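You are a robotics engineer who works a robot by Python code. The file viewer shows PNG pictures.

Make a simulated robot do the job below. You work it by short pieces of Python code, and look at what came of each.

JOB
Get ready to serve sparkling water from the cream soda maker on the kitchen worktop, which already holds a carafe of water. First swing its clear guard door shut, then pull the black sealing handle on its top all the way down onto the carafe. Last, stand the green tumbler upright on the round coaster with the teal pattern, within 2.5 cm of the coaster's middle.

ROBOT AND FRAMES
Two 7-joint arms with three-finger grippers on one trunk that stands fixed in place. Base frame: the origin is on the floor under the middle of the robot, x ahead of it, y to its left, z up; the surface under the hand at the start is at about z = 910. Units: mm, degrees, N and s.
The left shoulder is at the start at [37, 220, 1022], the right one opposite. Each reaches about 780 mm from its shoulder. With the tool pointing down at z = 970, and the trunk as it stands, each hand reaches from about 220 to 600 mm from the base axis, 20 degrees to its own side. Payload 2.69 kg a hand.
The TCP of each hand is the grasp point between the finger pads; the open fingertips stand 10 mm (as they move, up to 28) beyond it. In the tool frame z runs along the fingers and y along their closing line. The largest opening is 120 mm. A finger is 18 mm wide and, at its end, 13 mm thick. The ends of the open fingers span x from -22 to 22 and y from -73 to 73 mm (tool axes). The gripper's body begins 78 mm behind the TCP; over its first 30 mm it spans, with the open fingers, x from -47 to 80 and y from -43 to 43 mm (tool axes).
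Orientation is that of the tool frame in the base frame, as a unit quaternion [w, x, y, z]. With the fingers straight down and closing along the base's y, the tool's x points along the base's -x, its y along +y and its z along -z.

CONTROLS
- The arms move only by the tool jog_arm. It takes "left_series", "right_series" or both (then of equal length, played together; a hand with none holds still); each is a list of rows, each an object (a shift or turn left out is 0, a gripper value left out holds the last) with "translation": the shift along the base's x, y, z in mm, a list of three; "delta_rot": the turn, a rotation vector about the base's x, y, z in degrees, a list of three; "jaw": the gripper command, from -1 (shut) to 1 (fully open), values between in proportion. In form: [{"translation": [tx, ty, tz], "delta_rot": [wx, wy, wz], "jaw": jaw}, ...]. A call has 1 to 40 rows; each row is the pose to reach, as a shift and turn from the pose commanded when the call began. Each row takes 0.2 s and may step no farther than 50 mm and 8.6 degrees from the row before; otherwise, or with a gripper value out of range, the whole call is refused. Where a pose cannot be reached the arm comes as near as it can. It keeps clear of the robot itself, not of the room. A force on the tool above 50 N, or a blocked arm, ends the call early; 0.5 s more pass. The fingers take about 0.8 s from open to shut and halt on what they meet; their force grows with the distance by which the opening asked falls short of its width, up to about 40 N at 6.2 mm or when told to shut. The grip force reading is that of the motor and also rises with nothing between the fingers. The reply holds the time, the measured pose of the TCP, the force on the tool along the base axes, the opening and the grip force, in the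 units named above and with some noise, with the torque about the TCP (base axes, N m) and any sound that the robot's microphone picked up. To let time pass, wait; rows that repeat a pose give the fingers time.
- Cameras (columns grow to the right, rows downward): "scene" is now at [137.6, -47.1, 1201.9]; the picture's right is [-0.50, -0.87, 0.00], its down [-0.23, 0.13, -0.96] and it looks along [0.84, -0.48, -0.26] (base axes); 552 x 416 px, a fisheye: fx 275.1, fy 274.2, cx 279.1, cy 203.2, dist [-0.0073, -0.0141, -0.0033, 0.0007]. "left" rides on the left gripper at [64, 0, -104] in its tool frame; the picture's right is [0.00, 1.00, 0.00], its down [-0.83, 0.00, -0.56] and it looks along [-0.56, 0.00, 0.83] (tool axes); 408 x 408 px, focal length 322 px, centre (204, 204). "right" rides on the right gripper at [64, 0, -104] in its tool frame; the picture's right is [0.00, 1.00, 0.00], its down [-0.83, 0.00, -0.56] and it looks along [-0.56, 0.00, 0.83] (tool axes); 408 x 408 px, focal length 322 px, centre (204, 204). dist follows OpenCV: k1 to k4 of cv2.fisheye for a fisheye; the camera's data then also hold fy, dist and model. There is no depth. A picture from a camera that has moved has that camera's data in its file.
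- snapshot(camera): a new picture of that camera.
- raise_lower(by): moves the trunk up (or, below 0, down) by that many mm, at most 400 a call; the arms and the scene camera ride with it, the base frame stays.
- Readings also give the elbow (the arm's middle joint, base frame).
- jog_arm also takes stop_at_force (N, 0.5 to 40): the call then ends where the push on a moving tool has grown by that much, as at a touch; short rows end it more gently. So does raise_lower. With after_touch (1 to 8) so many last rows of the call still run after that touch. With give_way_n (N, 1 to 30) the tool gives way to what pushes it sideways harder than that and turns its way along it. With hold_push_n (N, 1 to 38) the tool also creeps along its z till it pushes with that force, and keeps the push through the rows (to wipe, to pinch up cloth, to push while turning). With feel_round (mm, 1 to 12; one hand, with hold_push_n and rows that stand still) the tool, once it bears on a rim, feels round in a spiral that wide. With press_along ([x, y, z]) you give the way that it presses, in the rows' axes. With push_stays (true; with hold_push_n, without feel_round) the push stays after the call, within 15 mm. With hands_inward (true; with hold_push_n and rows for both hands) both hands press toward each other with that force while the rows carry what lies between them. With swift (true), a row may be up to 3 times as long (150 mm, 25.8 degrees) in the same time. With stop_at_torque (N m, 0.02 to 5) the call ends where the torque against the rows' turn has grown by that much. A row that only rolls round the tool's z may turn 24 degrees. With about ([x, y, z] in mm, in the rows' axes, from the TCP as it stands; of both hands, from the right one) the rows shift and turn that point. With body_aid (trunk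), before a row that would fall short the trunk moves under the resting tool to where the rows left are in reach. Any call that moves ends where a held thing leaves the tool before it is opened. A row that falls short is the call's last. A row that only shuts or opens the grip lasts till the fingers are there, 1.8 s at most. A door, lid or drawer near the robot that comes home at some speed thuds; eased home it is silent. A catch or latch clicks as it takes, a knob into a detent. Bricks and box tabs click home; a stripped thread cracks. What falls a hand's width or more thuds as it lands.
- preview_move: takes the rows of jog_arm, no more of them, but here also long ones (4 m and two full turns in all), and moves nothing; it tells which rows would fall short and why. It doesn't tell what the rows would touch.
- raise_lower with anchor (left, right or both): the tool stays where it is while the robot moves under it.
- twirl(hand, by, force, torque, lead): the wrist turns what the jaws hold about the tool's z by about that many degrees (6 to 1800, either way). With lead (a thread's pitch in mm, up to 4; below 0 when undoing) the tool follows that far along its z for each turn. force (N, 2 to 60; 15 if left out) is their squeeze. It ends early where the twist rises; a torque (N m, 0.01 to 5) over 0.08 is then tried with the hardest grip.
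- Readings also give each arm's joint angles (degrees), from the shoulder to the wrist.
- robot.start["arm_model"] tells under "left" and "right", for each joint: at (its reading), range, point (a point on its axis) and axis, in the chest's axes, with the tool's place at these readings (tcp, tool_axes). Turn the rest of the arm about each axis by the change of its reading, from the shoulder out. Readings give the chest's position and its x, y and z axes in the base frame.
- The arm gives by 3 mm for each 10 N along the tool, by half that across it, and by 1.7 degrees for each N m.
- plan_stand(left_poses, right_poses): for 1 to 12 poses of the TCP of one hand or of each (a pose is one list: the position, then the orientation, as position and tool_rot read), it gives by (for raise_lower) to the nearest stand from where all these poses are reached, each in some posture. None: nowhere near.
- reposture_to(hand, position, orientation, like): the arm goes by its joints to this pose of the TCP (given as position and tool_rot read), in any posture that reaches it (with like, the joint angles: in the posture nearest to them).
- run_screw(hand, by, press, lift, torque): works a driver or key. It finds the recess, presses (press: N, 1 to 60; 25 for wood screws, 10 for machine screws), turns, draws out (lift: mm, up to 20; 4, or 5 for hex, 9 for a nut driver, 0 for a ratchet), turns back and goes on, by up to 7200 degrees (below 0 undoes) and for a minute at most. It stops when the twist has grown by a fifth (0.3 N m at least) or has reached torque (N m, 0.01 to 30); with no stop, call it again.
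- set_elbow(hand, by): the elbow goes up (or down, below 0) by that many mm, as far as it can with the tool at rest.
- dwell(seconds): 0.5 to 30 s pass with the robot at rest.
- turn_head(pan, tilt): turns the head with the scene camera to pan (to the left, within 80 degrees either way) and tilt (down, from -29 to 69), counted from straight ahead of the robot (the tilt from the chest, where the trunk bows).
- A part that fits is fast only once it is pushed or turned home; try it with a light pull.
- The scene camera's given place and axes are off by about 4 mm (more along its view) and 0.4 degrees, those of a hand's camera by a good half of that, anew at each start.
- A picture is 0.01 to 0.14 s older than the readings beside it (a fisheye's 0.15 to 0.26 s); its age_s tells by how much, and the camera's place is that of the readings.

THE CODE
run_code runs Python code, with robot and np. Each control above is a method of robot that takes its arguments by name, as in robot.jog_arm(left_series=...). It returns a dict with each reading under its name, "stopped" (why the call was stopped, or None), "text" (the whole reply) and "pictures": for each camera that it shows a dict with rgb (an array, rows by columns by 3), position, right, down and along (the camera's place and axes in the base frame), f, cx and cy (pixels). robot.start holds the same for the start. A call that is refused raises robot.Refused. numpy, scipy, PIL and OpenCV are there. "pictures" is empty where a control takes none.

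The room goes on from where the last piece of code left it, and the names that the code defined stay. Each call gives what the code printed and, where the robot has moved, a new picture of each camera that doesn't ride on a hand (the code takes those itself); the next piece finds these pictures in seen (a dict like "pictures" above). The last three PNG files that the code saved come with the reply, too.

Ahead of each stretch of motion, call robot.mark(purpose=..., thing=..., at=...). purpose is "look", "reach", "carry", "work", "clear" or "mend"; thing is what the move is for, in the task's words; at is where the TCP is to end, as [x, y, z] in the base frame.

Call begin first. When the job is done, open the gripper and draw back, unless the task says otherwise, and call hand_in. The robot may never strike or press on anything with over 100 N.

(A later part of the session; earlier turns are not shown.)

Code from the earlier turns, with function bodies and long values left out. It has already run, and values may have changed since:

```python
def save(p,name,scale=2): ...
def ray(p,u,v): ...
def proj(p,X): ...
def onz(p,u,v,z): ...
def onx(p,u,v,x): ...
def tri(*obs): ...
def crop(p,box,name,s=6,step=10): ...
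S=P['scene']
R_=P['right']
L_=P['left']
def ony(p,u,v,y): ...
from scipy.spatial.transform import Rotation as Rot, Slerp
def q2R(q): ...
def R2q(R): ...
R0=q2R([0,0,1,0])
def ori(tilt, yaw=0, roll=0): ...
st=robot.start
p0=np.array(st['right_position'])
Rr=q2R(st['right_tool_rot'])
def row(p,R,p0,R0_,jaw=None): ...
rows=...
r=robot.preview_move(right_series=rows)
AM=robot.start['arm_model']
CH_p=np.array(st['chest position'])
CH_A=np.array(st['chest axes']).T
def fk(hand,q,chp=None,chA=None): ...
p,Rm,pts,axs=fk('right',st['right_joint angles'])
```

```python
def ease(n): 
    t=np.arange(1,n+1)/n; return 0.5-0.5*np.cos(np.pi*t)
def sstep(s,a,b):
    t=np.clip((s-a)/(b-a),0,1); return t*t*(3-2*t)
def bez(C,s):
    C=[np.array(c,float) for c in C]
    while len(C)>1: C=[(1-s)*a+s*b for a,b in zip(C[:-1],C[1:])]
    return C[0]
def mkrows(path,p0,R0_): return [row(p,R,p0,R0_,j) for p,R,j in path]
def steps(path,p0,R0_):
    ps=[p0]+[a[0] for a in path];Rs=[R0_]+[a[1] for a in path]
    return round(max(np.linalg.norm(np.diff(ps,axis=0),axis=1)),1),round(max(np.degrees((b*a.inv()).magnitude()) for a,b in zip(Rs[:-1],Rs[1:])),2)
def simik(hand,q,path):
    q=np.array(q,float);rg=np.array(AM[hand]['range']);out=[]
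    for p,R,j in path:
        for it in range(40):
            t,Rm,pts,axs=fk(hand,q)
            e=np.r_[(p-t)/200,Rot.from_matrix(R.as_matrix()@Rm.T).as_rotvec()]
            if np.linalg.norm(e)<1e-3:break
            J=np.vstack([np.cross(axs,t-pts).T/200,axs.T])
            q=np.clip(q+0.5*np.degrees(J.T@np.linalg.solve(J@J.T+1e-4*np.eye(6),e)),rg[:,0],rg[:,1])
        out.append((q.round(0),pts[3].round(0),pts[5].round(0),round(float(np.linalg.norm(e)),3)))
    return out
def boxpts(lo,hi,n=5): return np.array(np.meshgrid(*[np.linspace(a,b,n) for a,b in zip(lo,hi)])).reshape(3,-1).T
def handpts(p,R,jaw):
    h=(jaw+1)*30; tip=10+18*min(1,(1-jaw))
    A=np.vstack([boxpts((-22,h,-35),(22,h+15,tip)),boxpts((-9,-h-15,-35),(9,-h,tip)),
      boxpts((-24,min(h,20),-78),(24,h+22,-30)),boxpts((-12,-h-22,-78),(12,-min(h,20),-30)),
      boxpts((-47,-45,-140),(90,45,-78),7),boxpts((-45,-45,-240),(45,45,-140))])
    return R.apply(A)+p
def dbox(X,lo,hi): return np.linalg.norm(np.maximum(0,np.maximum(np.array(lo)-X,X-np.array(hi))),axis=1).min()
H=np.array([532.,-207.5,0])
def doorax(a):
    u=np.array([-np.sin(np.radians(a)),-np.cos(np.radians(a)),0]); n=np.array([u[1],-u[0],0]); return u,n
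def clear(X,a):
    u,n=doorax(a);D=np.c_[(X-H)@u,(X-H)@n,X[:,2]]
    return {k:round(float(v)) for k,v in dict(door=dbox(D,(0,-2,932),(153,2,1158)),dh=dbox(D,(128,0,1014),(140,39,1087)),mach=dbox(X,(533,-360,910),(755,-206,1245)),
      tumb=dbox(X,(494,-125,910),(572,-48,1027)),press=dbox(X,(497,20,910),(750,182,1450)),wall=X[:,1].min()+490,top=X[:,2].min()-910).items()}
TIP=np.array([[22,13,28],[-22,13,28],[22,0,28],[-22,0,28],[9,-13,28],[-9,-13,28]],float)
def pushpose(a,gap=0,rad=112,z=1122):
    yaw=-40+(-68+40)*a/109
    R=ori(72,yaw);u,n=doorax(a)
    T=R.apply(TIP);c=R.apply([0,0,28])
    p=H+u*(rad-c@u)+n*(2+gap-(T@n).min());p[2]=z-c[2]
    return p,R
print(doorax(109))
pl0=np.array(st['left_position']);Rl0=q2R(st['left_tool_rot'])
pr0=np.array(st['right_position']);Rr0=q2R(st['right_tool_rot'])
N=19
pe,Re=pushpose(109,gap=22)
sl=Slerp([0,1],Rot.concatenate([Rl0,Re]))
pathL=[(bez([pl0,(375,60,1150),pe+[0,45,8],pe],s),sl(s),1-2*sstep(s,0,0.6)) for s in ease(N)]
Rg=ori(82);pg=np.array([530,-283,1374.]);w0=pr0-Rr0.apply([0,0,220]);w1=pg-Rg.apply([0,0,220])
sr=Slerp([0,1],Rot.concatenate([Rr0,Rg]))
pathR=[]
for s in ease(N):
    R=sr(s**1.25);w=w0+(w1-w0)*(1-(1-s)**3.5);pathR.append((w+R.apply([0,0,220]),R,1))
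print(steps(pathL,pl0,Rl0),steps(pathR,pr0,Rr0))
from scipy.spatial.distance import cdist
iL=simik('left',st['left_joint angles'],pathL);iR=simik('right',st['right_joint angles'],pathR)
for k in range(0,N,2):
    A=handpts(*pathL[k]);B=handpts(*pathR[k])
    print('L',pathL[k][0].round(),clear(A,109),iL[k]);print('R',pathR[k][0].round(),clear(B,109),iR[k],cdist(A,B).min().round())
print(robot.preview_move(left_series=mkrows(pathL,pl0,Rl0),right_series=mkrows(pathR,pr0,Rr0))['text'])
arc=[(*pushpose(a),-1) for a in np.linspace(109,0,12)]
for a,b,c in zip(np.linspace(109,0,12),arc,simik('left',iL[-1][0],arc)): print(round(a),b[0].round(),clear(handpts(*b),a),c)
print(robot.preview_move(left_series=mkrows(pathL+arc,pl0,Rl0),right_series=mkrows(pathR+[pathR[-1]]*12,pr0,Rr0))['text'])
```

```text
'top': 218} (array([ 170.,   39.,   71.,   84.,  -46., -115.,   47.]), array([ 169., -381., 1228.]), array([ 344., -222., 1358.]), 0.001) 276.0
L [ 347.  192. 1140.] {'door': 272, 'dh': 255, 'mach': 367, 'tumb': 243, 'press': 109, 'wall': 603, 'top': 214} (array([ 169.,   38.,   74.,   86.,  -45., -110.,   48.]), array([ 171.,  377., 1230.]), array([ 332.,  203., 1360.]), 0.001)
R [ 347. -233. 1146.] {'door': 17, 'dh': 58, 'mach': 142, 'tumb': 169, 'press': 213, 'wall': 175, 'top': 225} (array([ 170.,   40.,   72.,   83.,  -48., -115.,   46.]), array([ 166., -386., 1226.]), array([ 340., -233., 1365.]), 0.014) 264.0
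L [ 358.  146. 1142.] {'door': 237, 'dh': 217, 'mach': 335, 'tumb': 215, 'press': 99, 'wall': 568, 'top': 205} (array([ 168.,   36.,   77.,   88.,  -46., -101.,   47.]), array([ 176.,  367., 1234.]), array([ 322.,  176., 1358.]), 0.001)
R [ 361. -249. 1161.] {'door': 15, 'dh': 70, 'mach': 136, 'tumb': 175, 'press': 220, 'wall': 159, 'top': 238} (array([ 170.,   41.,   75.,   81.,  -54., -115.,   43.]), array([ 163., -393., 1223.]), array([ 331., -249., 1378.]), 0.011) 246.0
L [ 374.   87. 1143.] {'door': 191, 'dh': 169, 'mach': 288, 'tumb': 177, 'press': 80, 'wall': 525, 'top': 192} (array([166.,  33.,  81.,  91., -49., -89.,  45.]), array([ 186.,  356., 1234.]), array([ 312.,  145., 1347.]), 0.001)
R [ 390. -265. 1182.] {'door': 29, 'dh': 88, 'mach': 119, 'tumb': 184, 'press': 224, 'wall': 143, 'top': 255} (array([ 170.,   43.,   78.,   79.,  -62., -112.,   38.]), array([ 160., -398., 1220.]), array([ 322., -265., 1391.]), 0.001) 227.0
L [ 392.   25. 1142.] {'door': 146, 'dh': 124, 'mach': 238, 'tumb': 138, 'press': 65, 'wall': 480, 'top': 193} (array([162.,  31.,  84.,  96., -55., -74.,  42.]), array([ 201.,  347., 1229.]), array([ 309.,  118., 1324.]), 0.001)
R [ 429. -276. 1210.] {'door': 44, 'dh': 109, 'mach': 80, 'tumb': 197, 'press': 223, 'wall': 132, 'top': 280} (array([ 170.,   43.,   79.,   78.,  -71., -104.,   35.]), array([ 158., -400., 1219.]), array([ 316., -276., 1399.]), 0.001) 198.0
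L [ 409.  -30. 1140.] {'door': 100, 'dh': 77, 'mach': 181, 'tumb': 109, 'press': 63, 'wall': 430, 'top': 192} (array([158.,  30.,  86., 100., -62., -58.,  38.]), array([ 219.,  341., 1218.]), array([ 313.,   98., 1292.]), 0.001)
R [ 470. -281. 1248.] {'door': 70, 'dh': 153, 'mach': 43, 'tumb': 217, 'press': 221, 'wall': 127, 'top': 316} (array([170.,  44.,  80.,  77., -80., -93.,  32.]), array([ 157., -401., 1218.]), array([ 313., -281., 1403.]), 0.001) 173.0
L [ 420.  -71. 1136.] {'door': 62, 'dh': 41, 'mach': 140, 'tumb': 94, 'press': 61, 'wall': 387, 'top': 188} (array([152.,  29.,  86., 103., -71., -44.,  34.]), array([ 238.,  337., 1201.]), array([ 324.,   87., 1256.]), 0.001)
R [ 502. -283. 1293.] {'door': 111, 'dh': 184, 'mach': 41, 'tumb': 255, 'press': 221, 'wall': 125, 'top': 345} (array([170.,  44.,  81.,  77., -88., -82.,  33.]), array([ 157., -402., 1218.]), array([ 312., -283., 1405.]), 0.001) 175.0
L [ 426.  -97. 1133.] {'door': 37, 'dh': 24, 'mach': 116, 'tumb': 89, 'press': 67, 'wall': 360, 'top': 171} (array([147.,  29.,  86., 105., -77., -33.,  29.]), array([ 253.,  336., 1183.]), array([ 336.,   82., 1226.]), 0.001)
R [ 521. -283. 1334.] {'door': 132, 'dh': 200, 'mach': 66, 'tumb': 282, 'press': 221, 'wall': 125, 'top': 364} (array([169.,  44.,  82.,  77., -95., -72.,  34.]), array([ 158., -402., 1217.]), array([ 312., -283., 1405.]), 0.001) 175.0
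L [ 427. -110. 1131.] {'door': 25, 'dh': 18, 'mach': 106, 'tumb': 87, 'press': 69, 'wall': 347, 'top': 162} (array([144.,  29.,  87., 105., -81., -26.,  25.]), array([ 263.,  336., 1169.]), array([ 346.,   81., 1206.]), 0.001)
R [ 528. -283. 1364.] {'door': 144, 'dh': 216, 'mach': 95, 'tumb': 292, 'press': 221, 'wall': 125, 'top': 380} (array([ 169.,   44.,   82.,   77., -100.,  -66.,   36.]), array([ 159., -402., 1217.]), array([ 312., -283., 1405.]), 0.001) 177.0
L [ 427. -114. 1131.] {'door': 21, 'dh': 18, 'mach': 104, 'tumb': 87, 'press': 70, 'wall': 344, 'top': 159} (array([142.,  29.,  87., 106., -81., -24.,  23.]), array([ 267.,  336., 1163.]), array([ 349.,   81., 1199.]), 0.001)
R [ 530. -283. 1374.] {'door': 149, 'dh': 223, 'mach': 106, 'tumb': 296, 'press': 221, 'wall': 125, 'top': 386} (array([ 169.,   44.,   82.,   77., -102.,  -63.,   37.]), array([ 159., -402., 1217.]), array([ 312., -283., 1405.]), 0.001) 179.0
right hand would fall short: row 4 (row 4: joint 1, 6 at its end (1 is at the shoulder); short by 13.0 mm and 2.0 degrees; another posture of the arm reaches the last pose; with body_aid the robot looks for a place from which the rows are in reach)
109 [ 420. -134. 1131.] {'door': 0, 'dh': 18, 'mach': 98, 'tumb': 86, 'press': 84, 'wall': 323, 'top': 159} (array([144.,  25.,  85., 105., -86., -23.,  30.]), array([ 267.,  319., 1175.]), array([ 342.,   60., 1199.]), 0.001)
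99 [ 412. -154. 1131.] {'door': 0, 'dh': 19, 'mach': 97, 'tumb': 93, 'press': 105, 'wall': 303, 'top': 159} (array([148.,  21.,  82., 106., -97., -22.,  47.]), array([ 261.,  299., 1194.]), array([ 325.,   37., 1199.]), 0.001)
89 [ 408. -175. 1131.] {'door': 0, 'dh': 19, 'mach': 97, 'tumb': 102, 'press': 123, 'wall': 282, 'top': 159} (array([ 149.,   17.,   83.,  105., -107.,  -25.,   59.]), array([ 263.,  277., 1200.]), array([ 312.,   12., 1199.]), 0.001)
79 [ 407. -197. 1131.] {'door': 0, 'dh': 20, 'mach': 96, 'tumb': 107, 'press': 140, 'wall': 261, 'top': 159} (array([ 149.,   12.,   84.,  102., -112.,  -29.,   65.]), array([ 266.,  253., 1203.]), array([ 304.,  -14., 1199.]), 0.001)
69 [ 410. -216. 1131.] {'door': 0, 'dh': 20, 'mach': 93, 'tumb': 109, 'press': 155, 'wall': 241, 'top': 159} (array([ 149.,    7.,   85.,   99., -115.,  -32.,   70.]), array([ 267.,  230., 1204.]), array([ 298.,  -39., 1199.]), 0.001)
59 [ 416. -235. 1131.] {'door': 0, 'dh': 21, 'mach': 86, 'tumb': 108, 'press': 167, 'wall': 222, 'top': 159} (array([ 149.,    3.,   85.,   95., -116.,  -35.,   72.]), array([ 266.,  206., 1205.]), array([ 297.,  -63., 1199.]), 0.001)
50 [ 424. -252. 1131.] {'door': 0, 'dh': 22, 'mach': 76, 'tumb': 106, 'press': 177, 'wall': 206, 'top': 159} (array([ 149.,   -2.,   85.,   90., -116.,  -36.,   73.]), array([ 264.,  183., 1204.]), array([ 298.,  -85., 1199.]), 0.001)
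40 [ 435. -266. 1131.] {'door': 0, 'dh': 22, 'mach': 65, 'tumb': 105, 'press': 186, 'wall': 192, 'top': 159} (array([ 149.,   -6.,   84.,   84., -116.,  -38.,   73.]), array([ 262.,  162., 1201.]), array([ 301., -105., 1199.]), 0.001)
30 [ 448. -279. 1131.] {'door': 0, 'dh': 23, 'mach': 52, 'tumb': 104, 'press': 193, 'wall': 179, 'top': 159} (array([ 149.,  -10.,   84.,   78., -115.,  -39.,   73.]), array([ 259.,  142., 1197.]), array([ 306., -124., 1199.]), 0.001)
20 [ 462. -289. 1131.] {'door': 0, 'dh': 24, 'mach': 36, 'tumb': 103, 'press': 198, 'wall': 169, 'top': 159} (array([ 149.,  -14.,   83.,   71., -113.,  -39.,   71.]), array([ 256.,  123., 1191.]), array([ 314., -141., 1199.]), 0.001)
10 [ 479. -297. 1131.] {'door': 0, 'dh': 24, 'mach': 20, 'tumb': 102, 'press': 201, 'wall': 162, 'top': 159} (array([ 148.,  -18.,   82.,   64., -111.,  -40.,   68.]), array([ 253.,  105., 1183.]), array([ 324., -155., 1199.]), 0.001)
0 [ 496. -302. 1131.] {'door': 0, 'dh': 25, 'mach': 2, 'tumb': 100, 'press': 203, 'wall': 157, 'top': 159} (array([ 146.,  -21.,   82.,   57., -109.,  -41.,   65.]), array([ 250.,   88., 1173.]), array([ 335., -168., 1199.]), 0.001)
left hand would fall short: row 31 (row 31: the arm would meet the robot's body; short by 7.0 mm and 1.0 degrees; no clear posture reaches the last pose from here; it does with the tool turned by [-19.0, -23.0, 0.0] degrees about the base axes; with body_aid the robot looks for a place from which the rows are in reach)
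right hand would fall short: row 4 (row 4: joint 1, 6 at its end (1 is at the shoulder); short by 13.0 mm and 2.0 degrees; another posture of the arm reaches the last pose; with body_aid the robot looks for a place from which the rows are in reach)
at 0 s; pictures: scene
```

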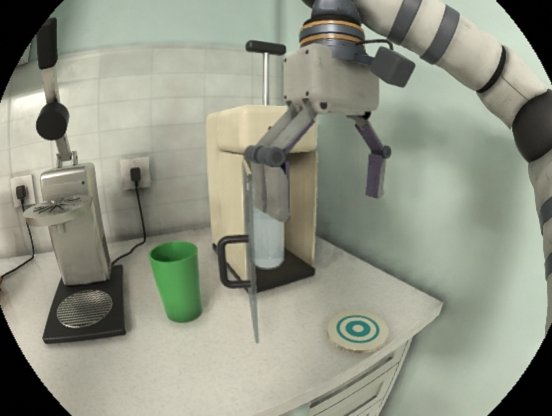

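```python
def sw(tilt,az): return ori(tilt,az,az)
def pushpose(a,gap=0,rad=115,z=1124):
    f=a/109
    R=sw(47+(28-47)*f,-22+(-60+22)*f);u,n=doorax(a)
    T=R.apply(TIP);c=R.apply([0,0,28])
    p=H+u*(rad-c@u)+n*(2+gap-(T@n).min());p[2]=z-c[2]
    return p,R
N=13
pe,Re=pushpose(109,gap=14)
sl=Slerp([0,1],Rot.concatenate([Rr0,Re]))
path1=[(bez([pr0,(330,-135,1142),(350,-85,1150),pe],s),sl(s),1-2*min(1,(k+1)/5)) for k,s in enumerate(ease(N))]
print(steps(path1,pr0,Rr0))
i1=simik('right',st['right_joint angles'],path1)
for k in range(N):
    jaw=1-2*np.clip((k-3)/5,0,1)
    c=clear(handpts(path1[k][0],path1[k][1],jaw),109);c2=clear(handpts(*path1[k]),109)
    print(path1[k][0].round(),c['door'],c2['door'],c['dh'],i1[k][0],i1[k][1],i1[k][3])
arc=[(*pushpose(a),-1) for a in np.linspace(109,0,8)]
for a,b,c in zip(np.linspace(109,0,8),arc,simik('right',i1[-1][0],arc)): print(round(a),b[0].round(),clear(handpts(*b),a),clear(handpts(*b)[500:],a)['mach'],c[0],c[1])
print(robot.preview_move(right_series=mkrows(path1+arc,pr0,Rr0))['text'])
```

```text
(np.float64(20.1), np.float64(3.38))
[ 344. -217. 1137.] 21 21 52 [ 170.   38.   71.   84.  -46. -114.   48.] [ 170. -379. 1230.] 0.001
[ 342. -206. 1138.] 23 22 55 [ 170.   36.   71.   85.  -45. -114.   49.] [ 171. -372. 1234.] 0.001
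[ 341. -190. 1139.] 26 23 60 [ 170.   34.   72.   85.  -45. -113.   52.] [ 174. -360. 1240.] 0.001
[ 340. -171. 1140.] 29 23 64 [ 170.   30.   73.   85.  -46. -113.   54.] [ 177. -344. 1247.] 0.001
[ 342. -151. 1142.] 40 21 61 [ 170.   26.   74.   84.  -46. -112.   56.] [ 181. -324. 1255.] 0.001
[ 347. -133. 1144.] 31 24 55 [ 170.   22.   74.   82.  -48. -112.   56.] [ 185. -302. 1261.] 0.001
[ 357. -121. 1146.] 18 24 47 [ 170.   17.   74.   79.  -50. -113.   56.] [ 189. -282. 1265.] 0.001
[ 369. -114. 1147.] 10 20 41 [ 169.   14.   73.   76.  -52. -113.   54.] [ 193. -265. 1266.] 0.001
[ 385. -113. 1148.] 19 19 38 [ 168.   12.   72.   73.  -55. -114.   52.] [ 198. -252. 1265.] 0.001
[ 400. -117. 1149.] 16 16 34 [ 168.   10.   70.   70.  -58. -114.   49.] [ 203. -244. 1263.] 0.001
[ 414. -123. 1149.] 15 15 29 [ 167.    9.   69.   68.  -61. -113.   47.] [ 207. -239. 1260.] 0.001
[ 423. -128. 1149.] 13 13 26 [ 166.    8.   68.   67.  -63. -113.   45.] [ 209. -237. 1258.] 0.001
[ 427. -130. 1149.] 12 12 26 [ 166.    8.   68.   67.  -63. -113.   45.] [ 210. -237. 1258.] 0.001
109 [ 422. -143. 1149.] {'door': 0, 'dh': 26, 'mach': 98, 'tumb': 106, 'press': 85, 'wall': 322, 'top': 203} 103 [ 167.   11.   68.   70.  -63. -113.   45.] [ 206. -250. 1259.]
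93 [ 410. -174. 1148.] {'door': 0, 'dh': 24, 'mach': 96, 'tumb': 120, 'press': 121, 'wall': 290, 'top': 201} 108 [ 170.   19.   68.   82.  -66. -110.   48.] [ 189. -290. 1262.]
78 [ 406. -206. 1147.] {'door': 0, 'dh': 23, 'mach': 95, 'tumb': 137, 'press': 153, 'wall': 258, 'top': 200} 114 [ 170.   27.   71.   90.  -72. -110.   50.] [ 182. -328. 1253.]
62 [ 411. -236. 1147.] {'door': 0, 'dh': 22, 'mach': 88, 'tumb': 155, 'press': 181, 'wall': 228, 'top': 199} 113 [ 170.   34.   72.   96.  -77. -109.   49.] [ 174. -359. 1240.]
47 [ 425. -265. 1146.] {'door': 0, 'dh': 22, 'mach': 74, 'tumb': 173, 'press': 205, 'wall': 199, 'top': 197} 103 [ 170.   40.   72.   99.  -82. -106.   47.] [ 166. -385. 1227.]
31 [ 443. -287. 1145.] {'door': 0, 'dh': 23, 'mach': 55, 'tumb': 186, 'press': 225, 'wall': 178, 'top': 196} 90 [ 169.   44.   71.  100.  -87. -101.   45.] [ 161. -404. 1213.]
16 [ 467. -305. 1144.] {'door': 0, 'dh': 24, 'mach': 30, 'tumb': 195, 'press': 241, 'wall': 158, 'top': 196} 73 [168.  48.  71. 100. -92. -96.  42.] [ 160. -417. 1200.]
0 [ 494. -315. 1143.] {'door': 0, 'dh': 24, 'mach': 3, 'tumb': 199, 'press': 253, 'wall': 144, 'top': 195} 53 [166.  50.  70.  98. -95. -90.  41.] [ 163. -426. 1188.]
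every row is in reach
at 0 s; pictures: scene
```

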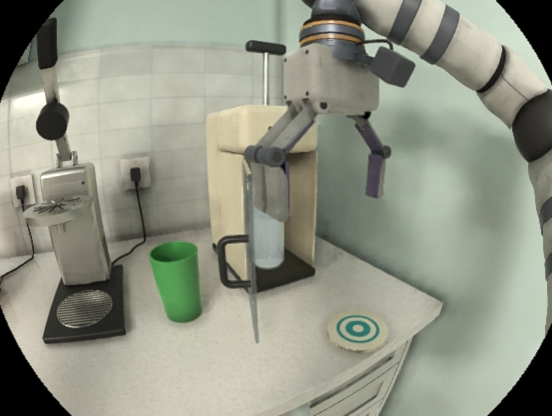

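```python
def show(r,h='right'):
    print('stopped',r['stopped'],'clock',r['clock'])
    for k in ['position','tool_rot','wrist_force','torque','grip_width','gripper_force','joint angles','elbow']: print(' ',k,r.get(h+'_'+k))
    print({k:v for k,v in r.items() if not k.startswith(('left_','right_')) and k not in('text','pictures','stopped','clock')})
def snap(c,name,s=2):
    p=robot.snapshot(camera=c)['pictures'][c];save(p,name,s);return p
N=12
path1=[(bez([pr0,(328,-135,1142),(345,-80,1150),pe],s),sl(s),-1) for k,s in enumerate(ease(N))]
robot.mark(purpose='reach',thing='clear guard door',at=[float(x) for x in pe])
r=robot.jog_arm(right_series=mkrows(path1,pr0,Rr0));show(r);print(r['text'])
cmdR=(pe,Re)
R1=snap('right','r1.png')
```

```text
stopped None clock 3.0
  position [427.0, -128.9, 1150.6]
  tool_rot [0.121, -0.002, 0.97, -0.209]
  wrist_force [0.2, 0.7, -0.3]
  torque [0.03, -0.01, -0.03]
  grip_width 0.0
  gripper_force 32.3
  joint angles [165.8, 7.9, 67.9, 65.6, -63.5, -113.2, 44.0]
  elbow [211.4, -233.9, 1259.2]
{"right joints allow a turn about the tool's z of": [130.0, -210.0], 'trunk travel left (down, up)': [-387.0, 51.0], 'chest position': [18.3, 0.3, 1027.9], 'chest axes': [[0.9395, 0.0, -0.3426], [0.0, 1.0, 0.0001], [0.3426, 0.0, 0.9395]], 'head pan, tilt': [-29.9, 15.4]}
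clock: 3.0
left_position: [339.9, 221.2, 1138.3]
left_tool_rot: [0.0, 0.0, 1.0, -0.001]
left_wrist_force: [-0.1, -0.2, 0.2]
left_torque: [0.03, -0.01, 0.0]
left_grip_width: 120.1
left_gripper_force: 0.0
left_joint angles: [169.7, 39.0, 71.9, 84.5, -45.7, -114.9, 48.2]
left_elbow: [170.1, 382.7, 1228.3]
right_position: [427.0, -128.9, 1150.6]
right_tool_rot: [0.121, -0.002, 0.97, -0.209]
right_wrist_force: [0.2, 0.7, -0.3]
right_torque: [0.03, -0.01, -0.03]
right_grip_width: 0.0
right_gripper_force: 32.3
right_joint angles: [165.8, 7.9, 67.9, 65.6, -63.5, -113.2, 44.0]
right_elbow: [211.4, -233.9, 1259.2]
right joints allow a turn about the tool's z of: [130.0, -210.0]
trunk travel left (down, up): [-387.0, 51.0]
chest position: [18.3, 0.3, 1027.9]
chest axes: [[0.9395, 0.0, -0.3426], [0.0, 1.0, 0.0001], [0.3426, 0.0, 0.9395]]
head pan, tilt: [-29.9, 15.4]
at 3 s; pictures: scene, r1.png
```

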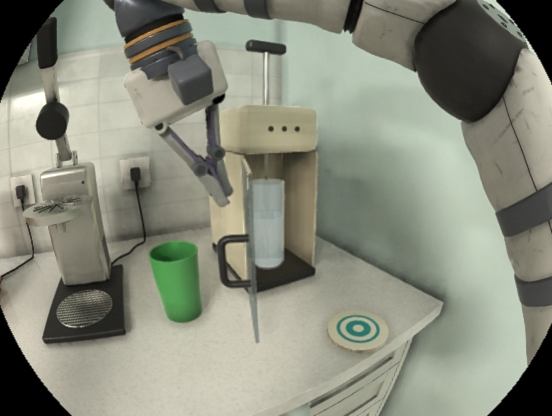

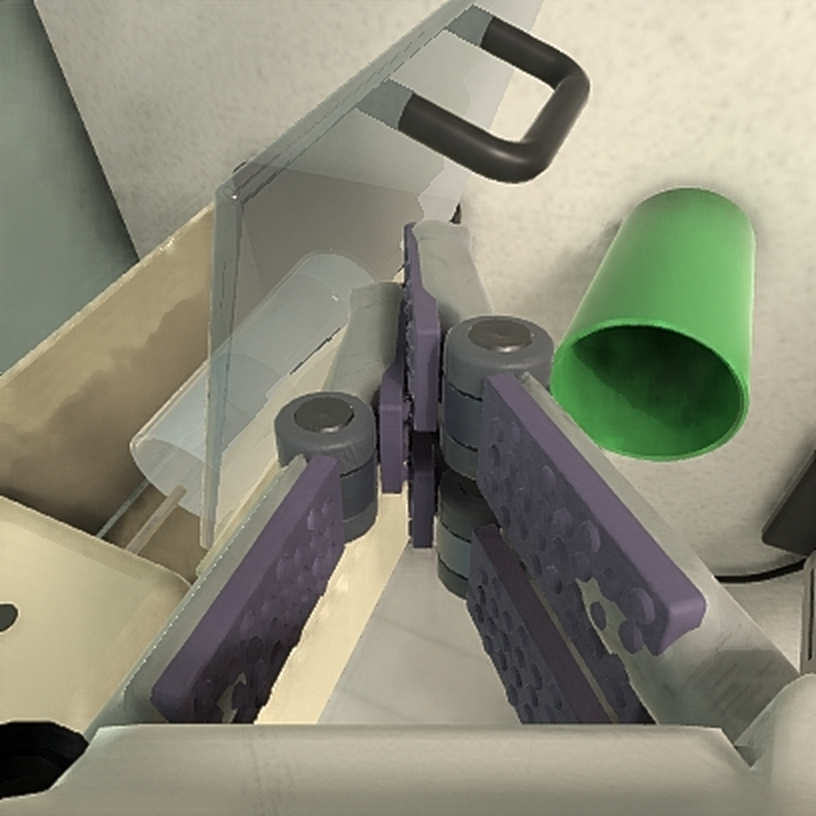

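```python
S1=seen['scene']
crop(R1,(50,70,170,310),'a.png',4)
crop(S1,(190,90,330,220),'b.png',7)
print('free top',tri((R1,113,95),(R_,363,310),(S,248.5,174)))
print('hinge top',onz(R1,102.5,273,1157),tri((R1,102.5,273),(S1,244,157.5)))
print('handle upper corner',tri((S,223,241),(R_,337,238),(R1,258,79)))
print('rim',tri((S,173,251.3),(R_,339.5,293.5),(R1,325,195)))
print('tip proj',proj(S1,pe+Re.apply([0,0,28])))
```

```text
free top (array([ 388.2, -156.1, 1156.8]), [0.7, 0.7, 1.0])
hinge top [ 521.82950413 -204.20850072 1157.        ] (array([ 518.1, -203.5, 1159.3]), [1.7, 1.7])
handle upper corner (array([ 415.8, -133.4, 1078.4]), [0.6, 0.6, 0.5])
rim (array([ 529.8,  -85.8, 1026. ]), [0.8, 1.1, 1.6])
tip proj [222.15930006 198.29662722]
at 3 s; pictures: a.png, b.png
```

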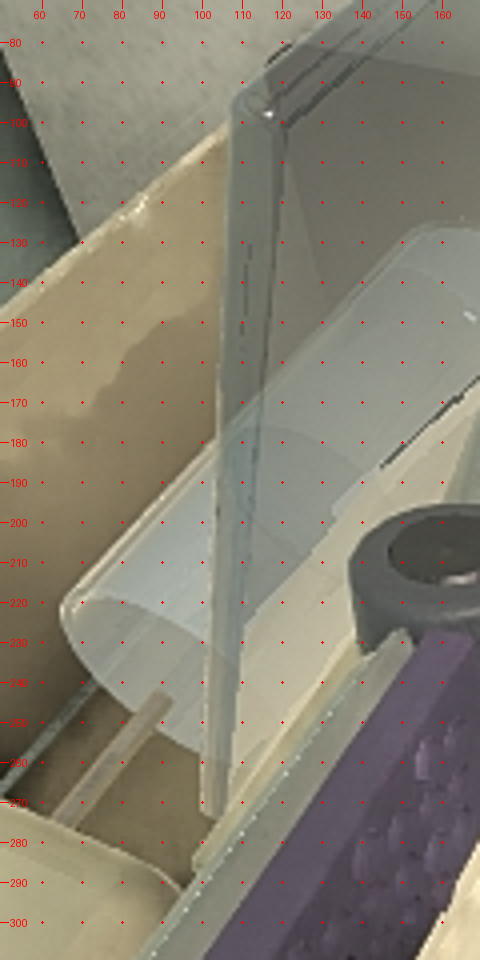

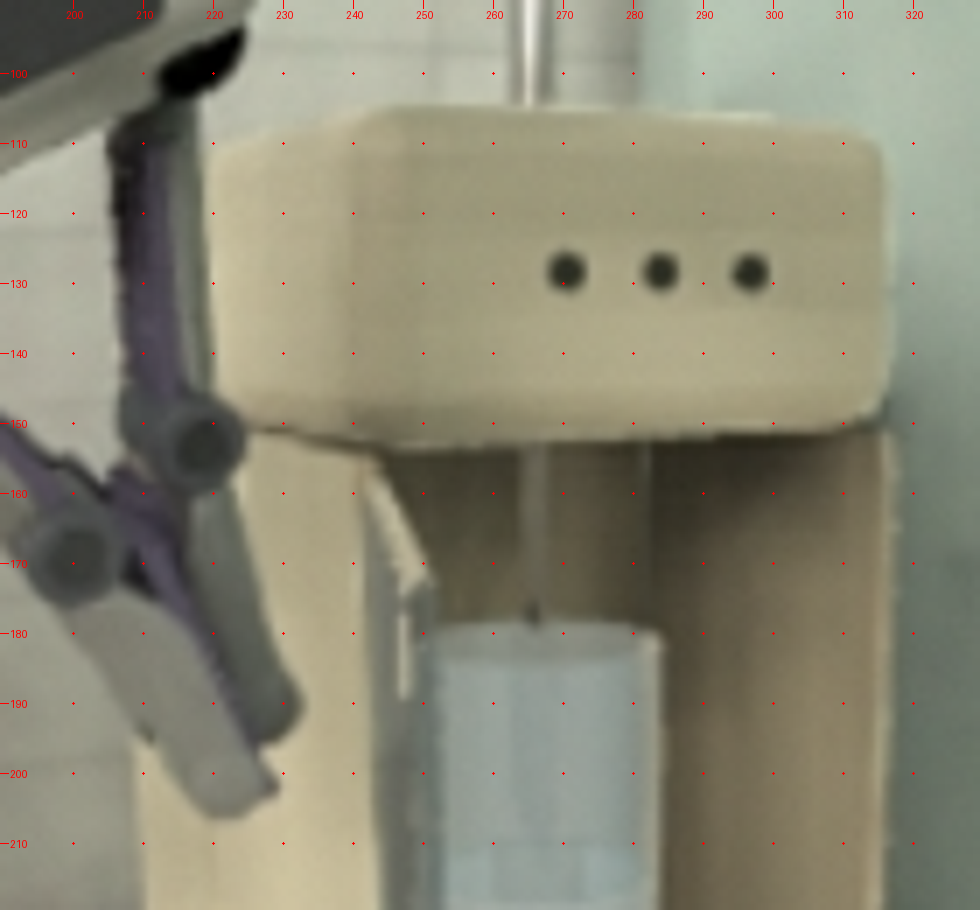

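```python
H=np.array([528.,-206.5,0])
def pushpose(a,gap=0,rad=112,z=1124):
    f=a/109
    R=sw(42+(28-42)*f,-25+(-60+25)*f);u,n=doorax(a)
    T=R.apply(TIP);c=R.apply([0,0,28])
    p=H+u*(rad-c@u)+n*(2+gap-(T@n).min());p[2]=z-c[2]
    return p,R
pa,Ra=pushpose(117);print(pa,pe)
path=[]
for s in ease(22):
    p,R=pushpose(117+(7-117)*s);w=1-sstep(s,0,0.15)
    path.append((p+(pe-pa)*w,Rot.from_rotvec((Re*Ra.inv()).as_rotvec()*w)*R,-1))
print(steps(path,*cmdR),simik('right',r['right_joint angles'],path)[-1],path[-1][0])
t=robot.preview_move(right_series=mkrows(path,*cmdR))['text'];print(t)
if t.startswith('every'):
    robot.mark(purpose='work',thing='clear guard door',at=[float(x) for x in pushpose(0)[0]])
    r=robot.jog_arm(right_series=mkrows(path,*cmdR));show(r)
    cmdR=path[-1][:2]
    R2=snap('right','r2.png')
```

```text
[ 430.16592648 -129.05476616 1148.95428608] [ 426.68863555 -129.64545695 1148.7225326 ]
(np.float64(15.4), np.float64(1.8)) (array([167.,  45.,  70.,  93., -89., -95.,  39.]), array([ 168., -409., 1203.]), array([ 350., -240., 1311.]), 0.001) [ 478.81658323 -306.88406526 1145.09948025]
every row is in reach
stopped None clock 7.7
  position [478.7, -305.9, 1146.1]
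  tool_rot [0.313, 0.001, 0.936, -0.162]
  wrist_force [0.4, 0.2, -0.6]
  torque [-0.02, 0.06, 0.02]
  grip_width 0.0
  gripper_force 31.6
  joint angles [164.1, 45.8, 73.7, 93.0, -91.4, -97.5, 38.7]
  elbow [171.9, -409.0, 1197.7]
{"right joints allow a turn about the tool's z of": [130.0, -210.0], 'trunk travel left (down, up)': [-387.0, 51.0], 'chest position': [18.4, 0.6, 1028.5], 'chest axes': [[0.94, 0.0, -0.3411], [0.0, 1.0, -0.0001], [0.3411, 0.0001, 0.94]], 'head pan, tilt': [-29.9, 15.4]}
at 8 s; pictures: scene, r2.png
```

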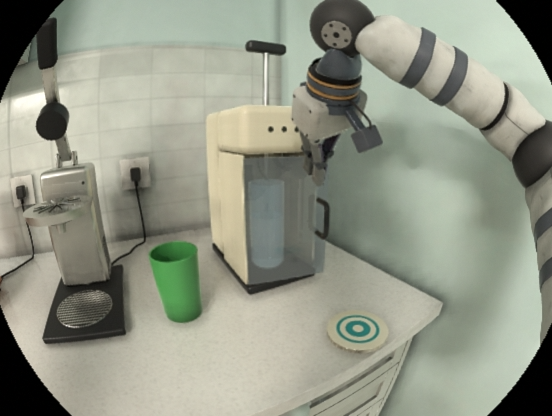

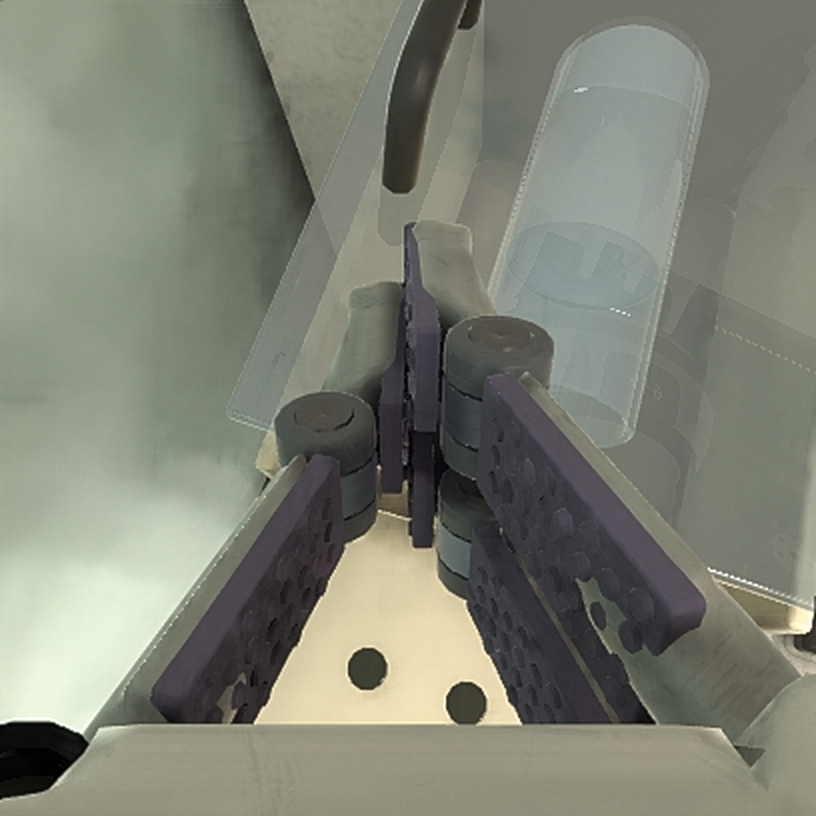

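```python
S2=seen['scene']
print('free top',onz(R2,114,206,1157),'hinge top',onz(R2,404,301,1157), 'bottom',onz(S2,324,272,932.6))
print('dots',tri((R2,183,334),(S1,296.8,128.5)),tri((R2,232.7,351),(S1,283.8,128.3)))
print('wall top',tri((R2,130,233),(S1,316,151)),onz(R2,130,233,1163))
print(pushpose(0)[0],pushpose(-3)[0],cmdR[0])
crop(S2,(220,130,350,300),'a.png',6)
```

```text
free top [ 495.52842673 -347.78417744 1157.        ] hinge top [ 516.95511637 -218.40346627 1157.        ] bottom [ 500.24519032 -357.03835824  932.6       ]
dots (array([ 530.5, -306.7, 1201.7]), [2.0, 2.0]) (array([ 532.1, -282.1, 1201.6]), [2.1, 2.1])
wall top (array([ 532.6, -350.9, 1162. ]), [1.6, 1.6]) [ 516.59811673 -344.75805437 1163.        ]
[ 490.38231555 -310.58196922 1144.80805511] [ 495.44694692 -311.76804407 1144.68158594] [ 478.81658323 -306.88406526 1145.09948025]
at 8 s; pictures: a.png
```

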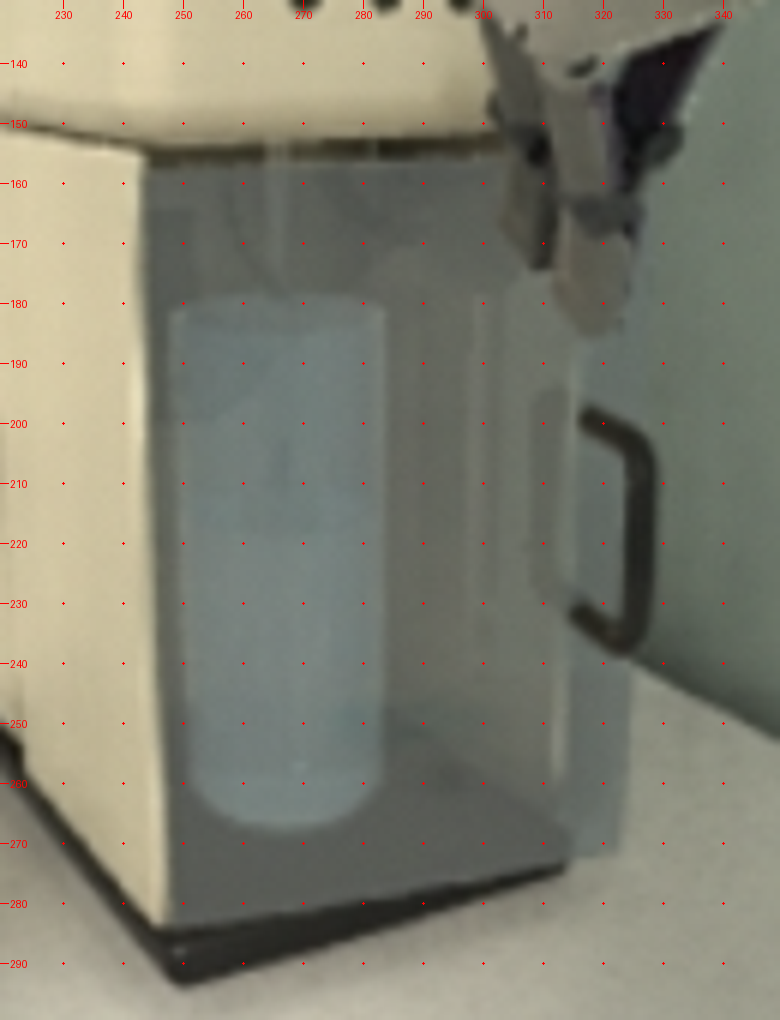

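```python
ds=np.cumsum([3,3,3,2.5,2,1.5]+[1.2]*11)
d=np.array([1,-0.1,0])
rows=[{'translation':[float(x) for x in d*k]} for k in ds]
robot.mark(purpose='work',thing='clear guard door',at=[float(x) for x in cmdR[0]+d*19])
r=robot.jog_arm(right_series=rows,stop_at_force=4);show(r)
R3=snap('right','r3.png')
```

```text
stopped stopped in row 13 (right hand): the force on the tool changed by as much as was asked; the commanded pose now lies on the row's line, as far along as the tool got clock 10.8
  position [499.3, -308.6, 1145.0]
  tool_rot [0.313, 0.001, 0.936, -0.162]
  wrist_force [-1.6, -0.5, -1.1]
  torque [-0.01, 0.0, 0.0]
  grip_width 0.0
  gripper_force 31.5
  joint angles [162.5, 43.6, 72.6, 88.1, -92.0, -95.2, 36.4]
  elbow [182.0, -401.7, 1198.2]
{"right joints allow a turn about the tool's z of": [130.0, -200.0], 'trunk travel left (down, up)': [-387.0, 51.0], 'chest position': [18.2, 0.5, 1028.5], 'chest axes': [[0.9401, 0.0, -0.341], [0.0, 1.0, 0.0], [0.341, 0.0, 0.9401]], 'head pan, tilt': [-29.9, 15.4], 'heard': 'thud', 'stopped in row 13 (right hand)': "the force on the tool changed by as much as was asked; the commanded pose now lies on the row's line, as far along as the tool got"}
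at 11 s; pictures: scene, r3.png
```

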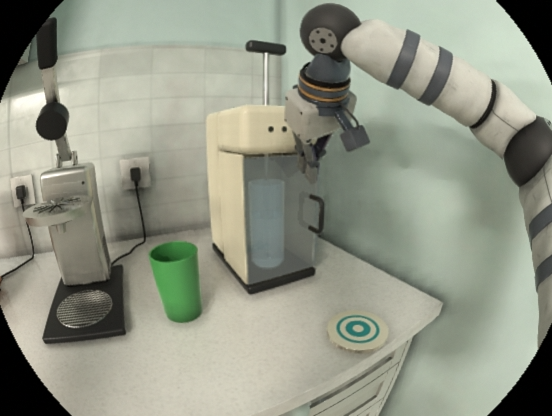

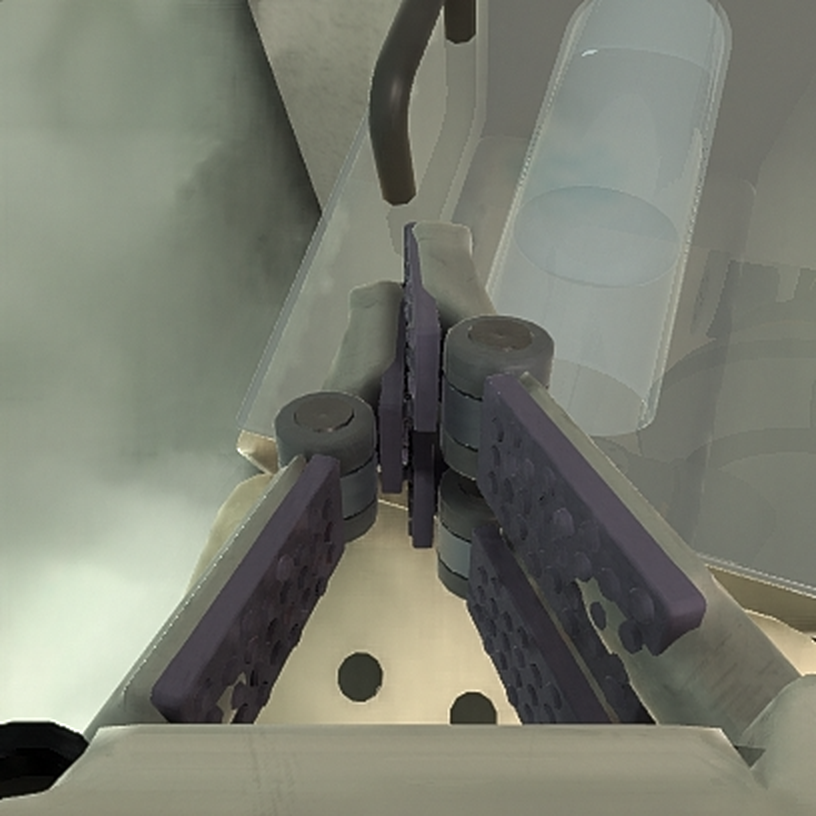

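```python
S3=seen['scene']
crop(S3,(220,130,350,300),'a.png',6)
print('free top',onz(R3,119,213,1153),'top edge',onz(R3,407,297,1153),onz(R3,352,279,1153))
cmdR=(np.array([499.3,-308.9,1145.1]),cmdR[1])
pc,Rc=cmdR
Rg=ori(82);pg=np.array([535,-282.5,1373.])
sr=Slerp([0,1],Rot.concatenate([Rc,Rg]))
N=15
path=[(bez([pc,(455,-295,1170),(450,-275,1345),pg],s),sr(s**1.3),-1+2*sstep(s,0.3,0.85)) for s in ease(N)]
print(steps(path,*cmdR))
for a,c in zip(path,simik('right',r['right_joint angles'],path)):
    X=handpts(*a);cl=clear(X,0);print(a[0].round(),cl['door'],cl['dh'],cl['mach'],clear(handpts(a[0],a[1],-1),0)['mach'],c[0],c[1],c[3])
print(robot.preview_move(right_series=mkrows(path+[(np.array([597,-282.5,1365]),Rg,1),(np.array([597,-282.5,1265]),Rg,1)],*cmdR))['text'])
```

```text
free top [ 536.07171921 -355.62000724 1153.        ] top edge [ 536.84454064 -219.27946465 1153.        ] [ 532.8815348  -243.12106908 1153.        ]
(np.float64(31.8), np.float64(5.55))
[ 498. -308. 1146.] 1 29 0 0 [163.  44.  73.  89. -92. -95.  37.] [ 183. -403. 1199.] 0.001
[ 494. -307. 1149.] 0 33 4 4 [163.  44.  73.  90. -92. -96.  37.] [ 180. -405. 1199.] 0.001
[ 488. -305. 1156.] 2 40 9 9 [164.  45.  74.  91. -92. -96.  38.] [ 175. -408. 1200.] 0.001
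[ 481. -302. 1168.] 9 53 16 16 [166.  46.  75.  93. -92. -95.  39.] [ 168. -411. 1201.] 0.001
[ 474. -298. 1187.] 26 72 22 22 [168.  47.  76.  93. -92. -95.  39.] [ 161. -413. 1204.] 0.001
[ 470. -294. 1212.] 47 98 27 27 [170.  47.  78.  93. -92. -94.  39.] [ 155. -414. 1208.] 0.001
[ 468. -290. 1242.] 65 129 27 28 [170.  47.  81.  91. -93. -93.  38.] [ 152. -412. 1211.] 0.001
[ 470. -286. 1274.] 86 164 34 38 [170.  46.  84.  88. -95. -91.  37.] [ 152. -409. 1214.] 0.001
[ 477. -283. 1304.] 116 204 49 47 [170.  45.  86.  84. -97. -88.  36.] [ 153. -406. 1217.] 0.001
[ 487. -282. 1329.] 143 221 65 59 [170.  44.  87.  81. -99. -83.  35.] [ 155. -403. 1218.] 0.001
[ 500. -281. 1348.] 163 222 80 74 [ 169.   44.   88.   79. -100.  -78.   35.] [ 159. -401. 1218.] 0.001
[ 513. -281. 1361.] 171 219 91 88 [ 167.   43.   88.   77. -102.  -74.   35.] [ 163. -400. 1216.] 0.001
[ 524. -282. 1369.] 165 216 99 97 [ 166.   44.   88.   76. -104.  -70.   35.] [ 167. -400. 1212.] 0.001
[ 532. -282. 1372.] 160 213 104 101 [ 165.   44.   89.   76. -105.  -67.   35.] [ 170. -401. 1210.] 0.001
[ 535. -282. 1373.] 159 212 101 101 [ 165.   44.   89.   76. -105.  -66.   36.] [ 172. -401. 1209.] 0.001
every row is in reach
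at 11 s; pictures: scene, a.png
```

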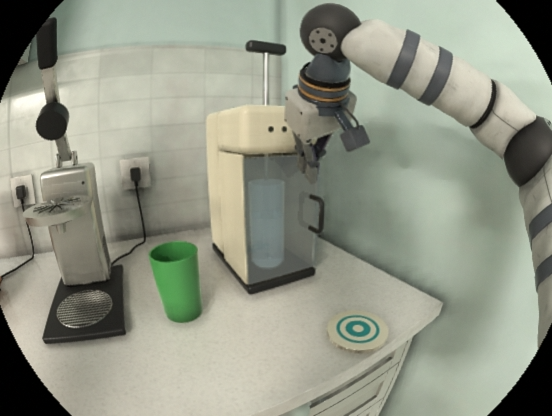

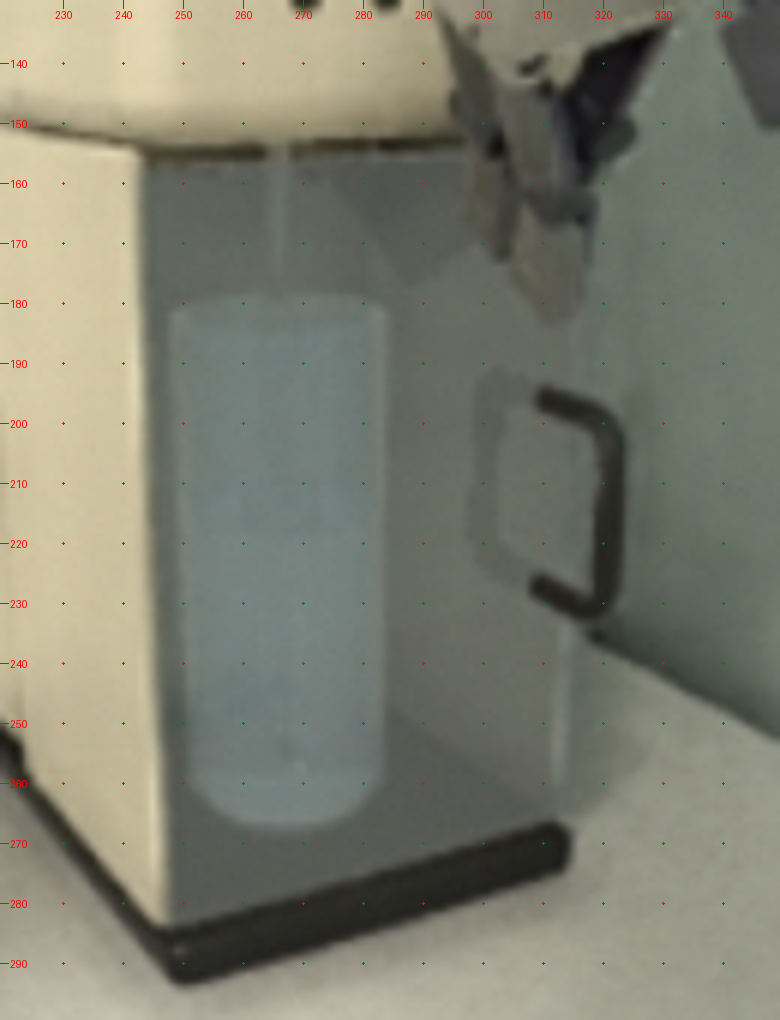

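```python
path=[(bez([pc,(447,-293,1165),(447,-273,1345),pg],s),sr(s**1.3),-1+2*sstep(s,0.25,0.8)) for s in ease(N)]
robot.mark(purpose='reach',thing='black sealing handle',at=[598,-282.5,1365])
r=robot.jog_arm(right_series=mkrows(path,*cmdR));show(r)
cmdR=path[-1][:2]
R4=snap('right','r4.png')
S4=snap('scene','s4.png')
```

```text
stopped None clock 14.2
  position [535.5, -282.4, 1373.3]
  tool_rot [0.657, -0.001, 0.754, -0.001]
  wrist_force [0.4, -0.5, -0.4]
  torque [0.02, 0.02, 0.02]
  grip_width 119.9
  gripper_force 0.1
  joint angles [155.3, 42.7, 104.6, 75.3, -113.3, -72.7, 32.6]
  elbow [196.9, -398.7, 1190.5]
{"right joints allow a turn about the tool's z of": [150.0, -200.0], 'trunk travel left (down, up)': [-387.0, 51.0], 'chest position': [18.5, 0.4, 1028.1], 'chest axes': [[0.9396, 0.0, -0.3422], [0.0, 1.0, 0.0001], [0.3422, -0.0001, 0.9396]], 'head pan, tilt': [-29.9, 15.4]}
at 14 s; pictures: scene, r4.png, s4.png
```

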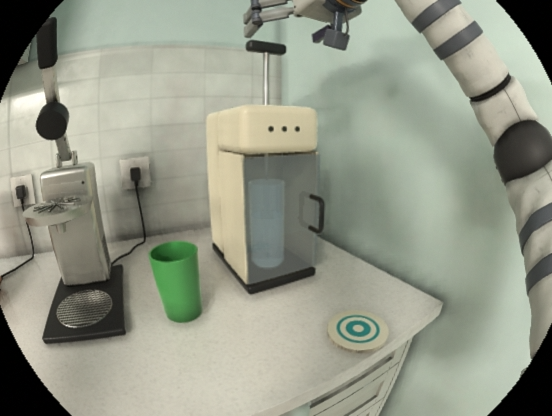

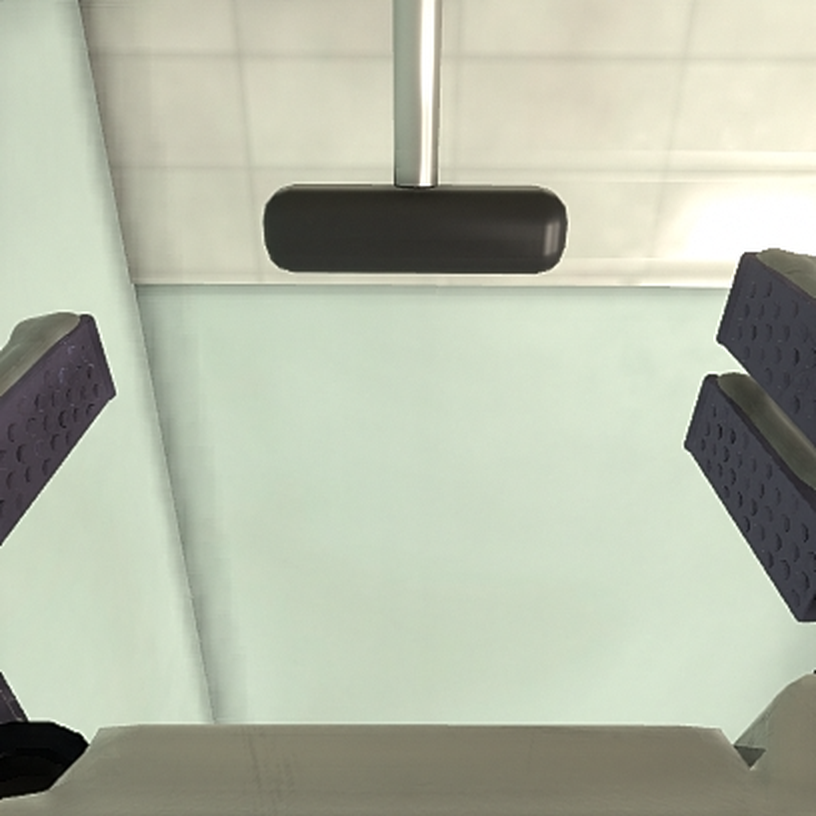

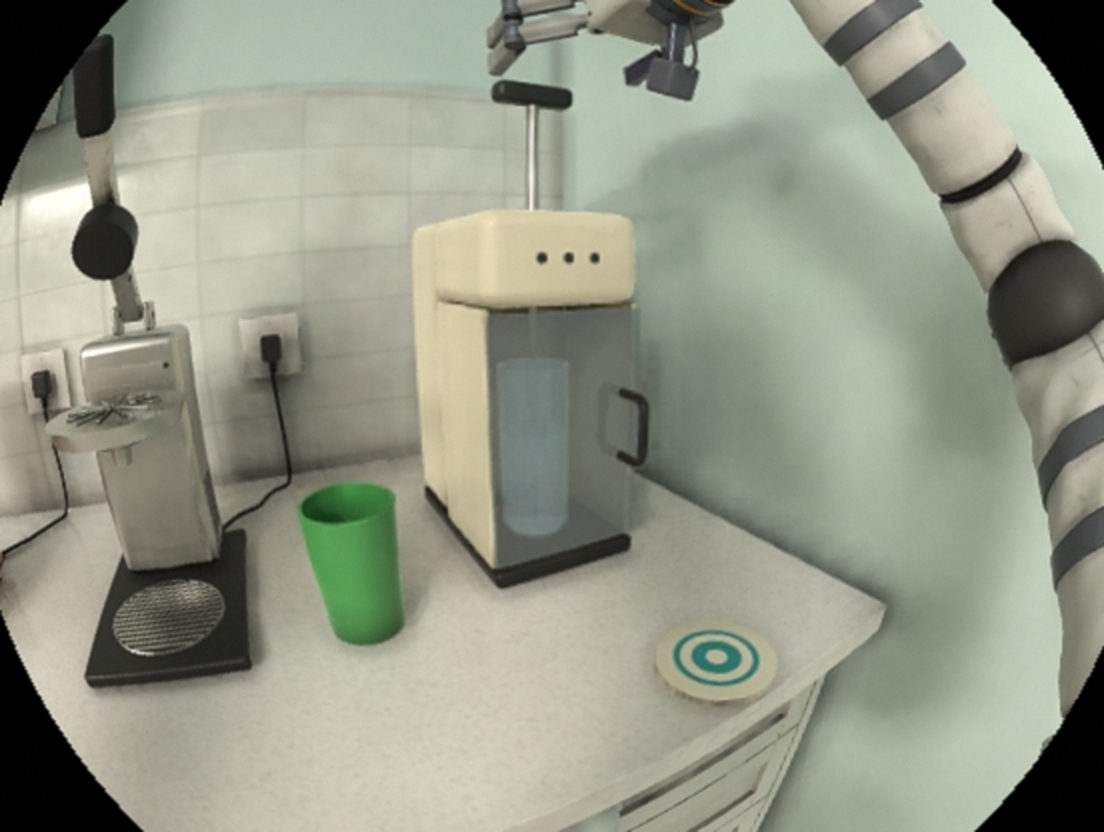

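```python
print(tri((R4,207.3,114),(S4,265.6,47.3)))
for uv in [(131,114),(283.5,114),(207,92),(207,136),(196.5,50),(220.5,50)]: print(onx(R4,*uv,597).round(1))
print('carafe top',ony(S4,266,181,-282),'head underside',ony(S4,266,153,-282))
```

```text
(array([ 594.6, -281.5, 1358.5]), [3.4, 3.4])
[ 597.  -323.1 1355.8]
[ 597.  -241.9 1355.4]
[ 597.  -282.8 1344.5]
[ 597.  -282.5 1367.4]
[ 597.  -288.1 1324.9]
[ 597.  -276.3 1324.8]
carafe top [ 596.65613336 -282.         1104.10946696] head underside [ 595.6546647  -282.         1157.85045366]
at 14 s; pictures: none, as the robot has not moved
```

```python
pm=np.array(r['right_position']);Rm=q2R(r['right_tool_rot'])
for t in [(22,60,10),(22,73,10),(4,60,10),(4,73,10),(-22,73,10),(9,-60,10),(-9,-60,10),(9,-73,10)]:
    print(t,proj(S4,pm+Rm.apply(t)).round(1),proj(R4,pm+Rm.apply(t)).round(1))
crop(S4,(230,0,360,70),'a.png',9)
```

```text
(22, 60, 10) [248.1  41.5] [370.1 126.4]
(22, 73, 10) [240.6  40.7] [404.9 126.5]
(4, 60, 10) [247.6  32.3] [357.2 169.5]
(4, 73, 10) [240.2  31.4] [389.4 169.5]
(-22, 73, 10) [239.7  18.6] [370.7 221.1]
(9, -60, 10) [308.6  45.1] [ 56.6 157.6]
(-9, -60, 10) [307.6  36.9] [ 67.3 196.2]
(9, -73, 10) [314.3  46.4] [ 23.6 157.5]
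at 14 s; pictures: a.png
```

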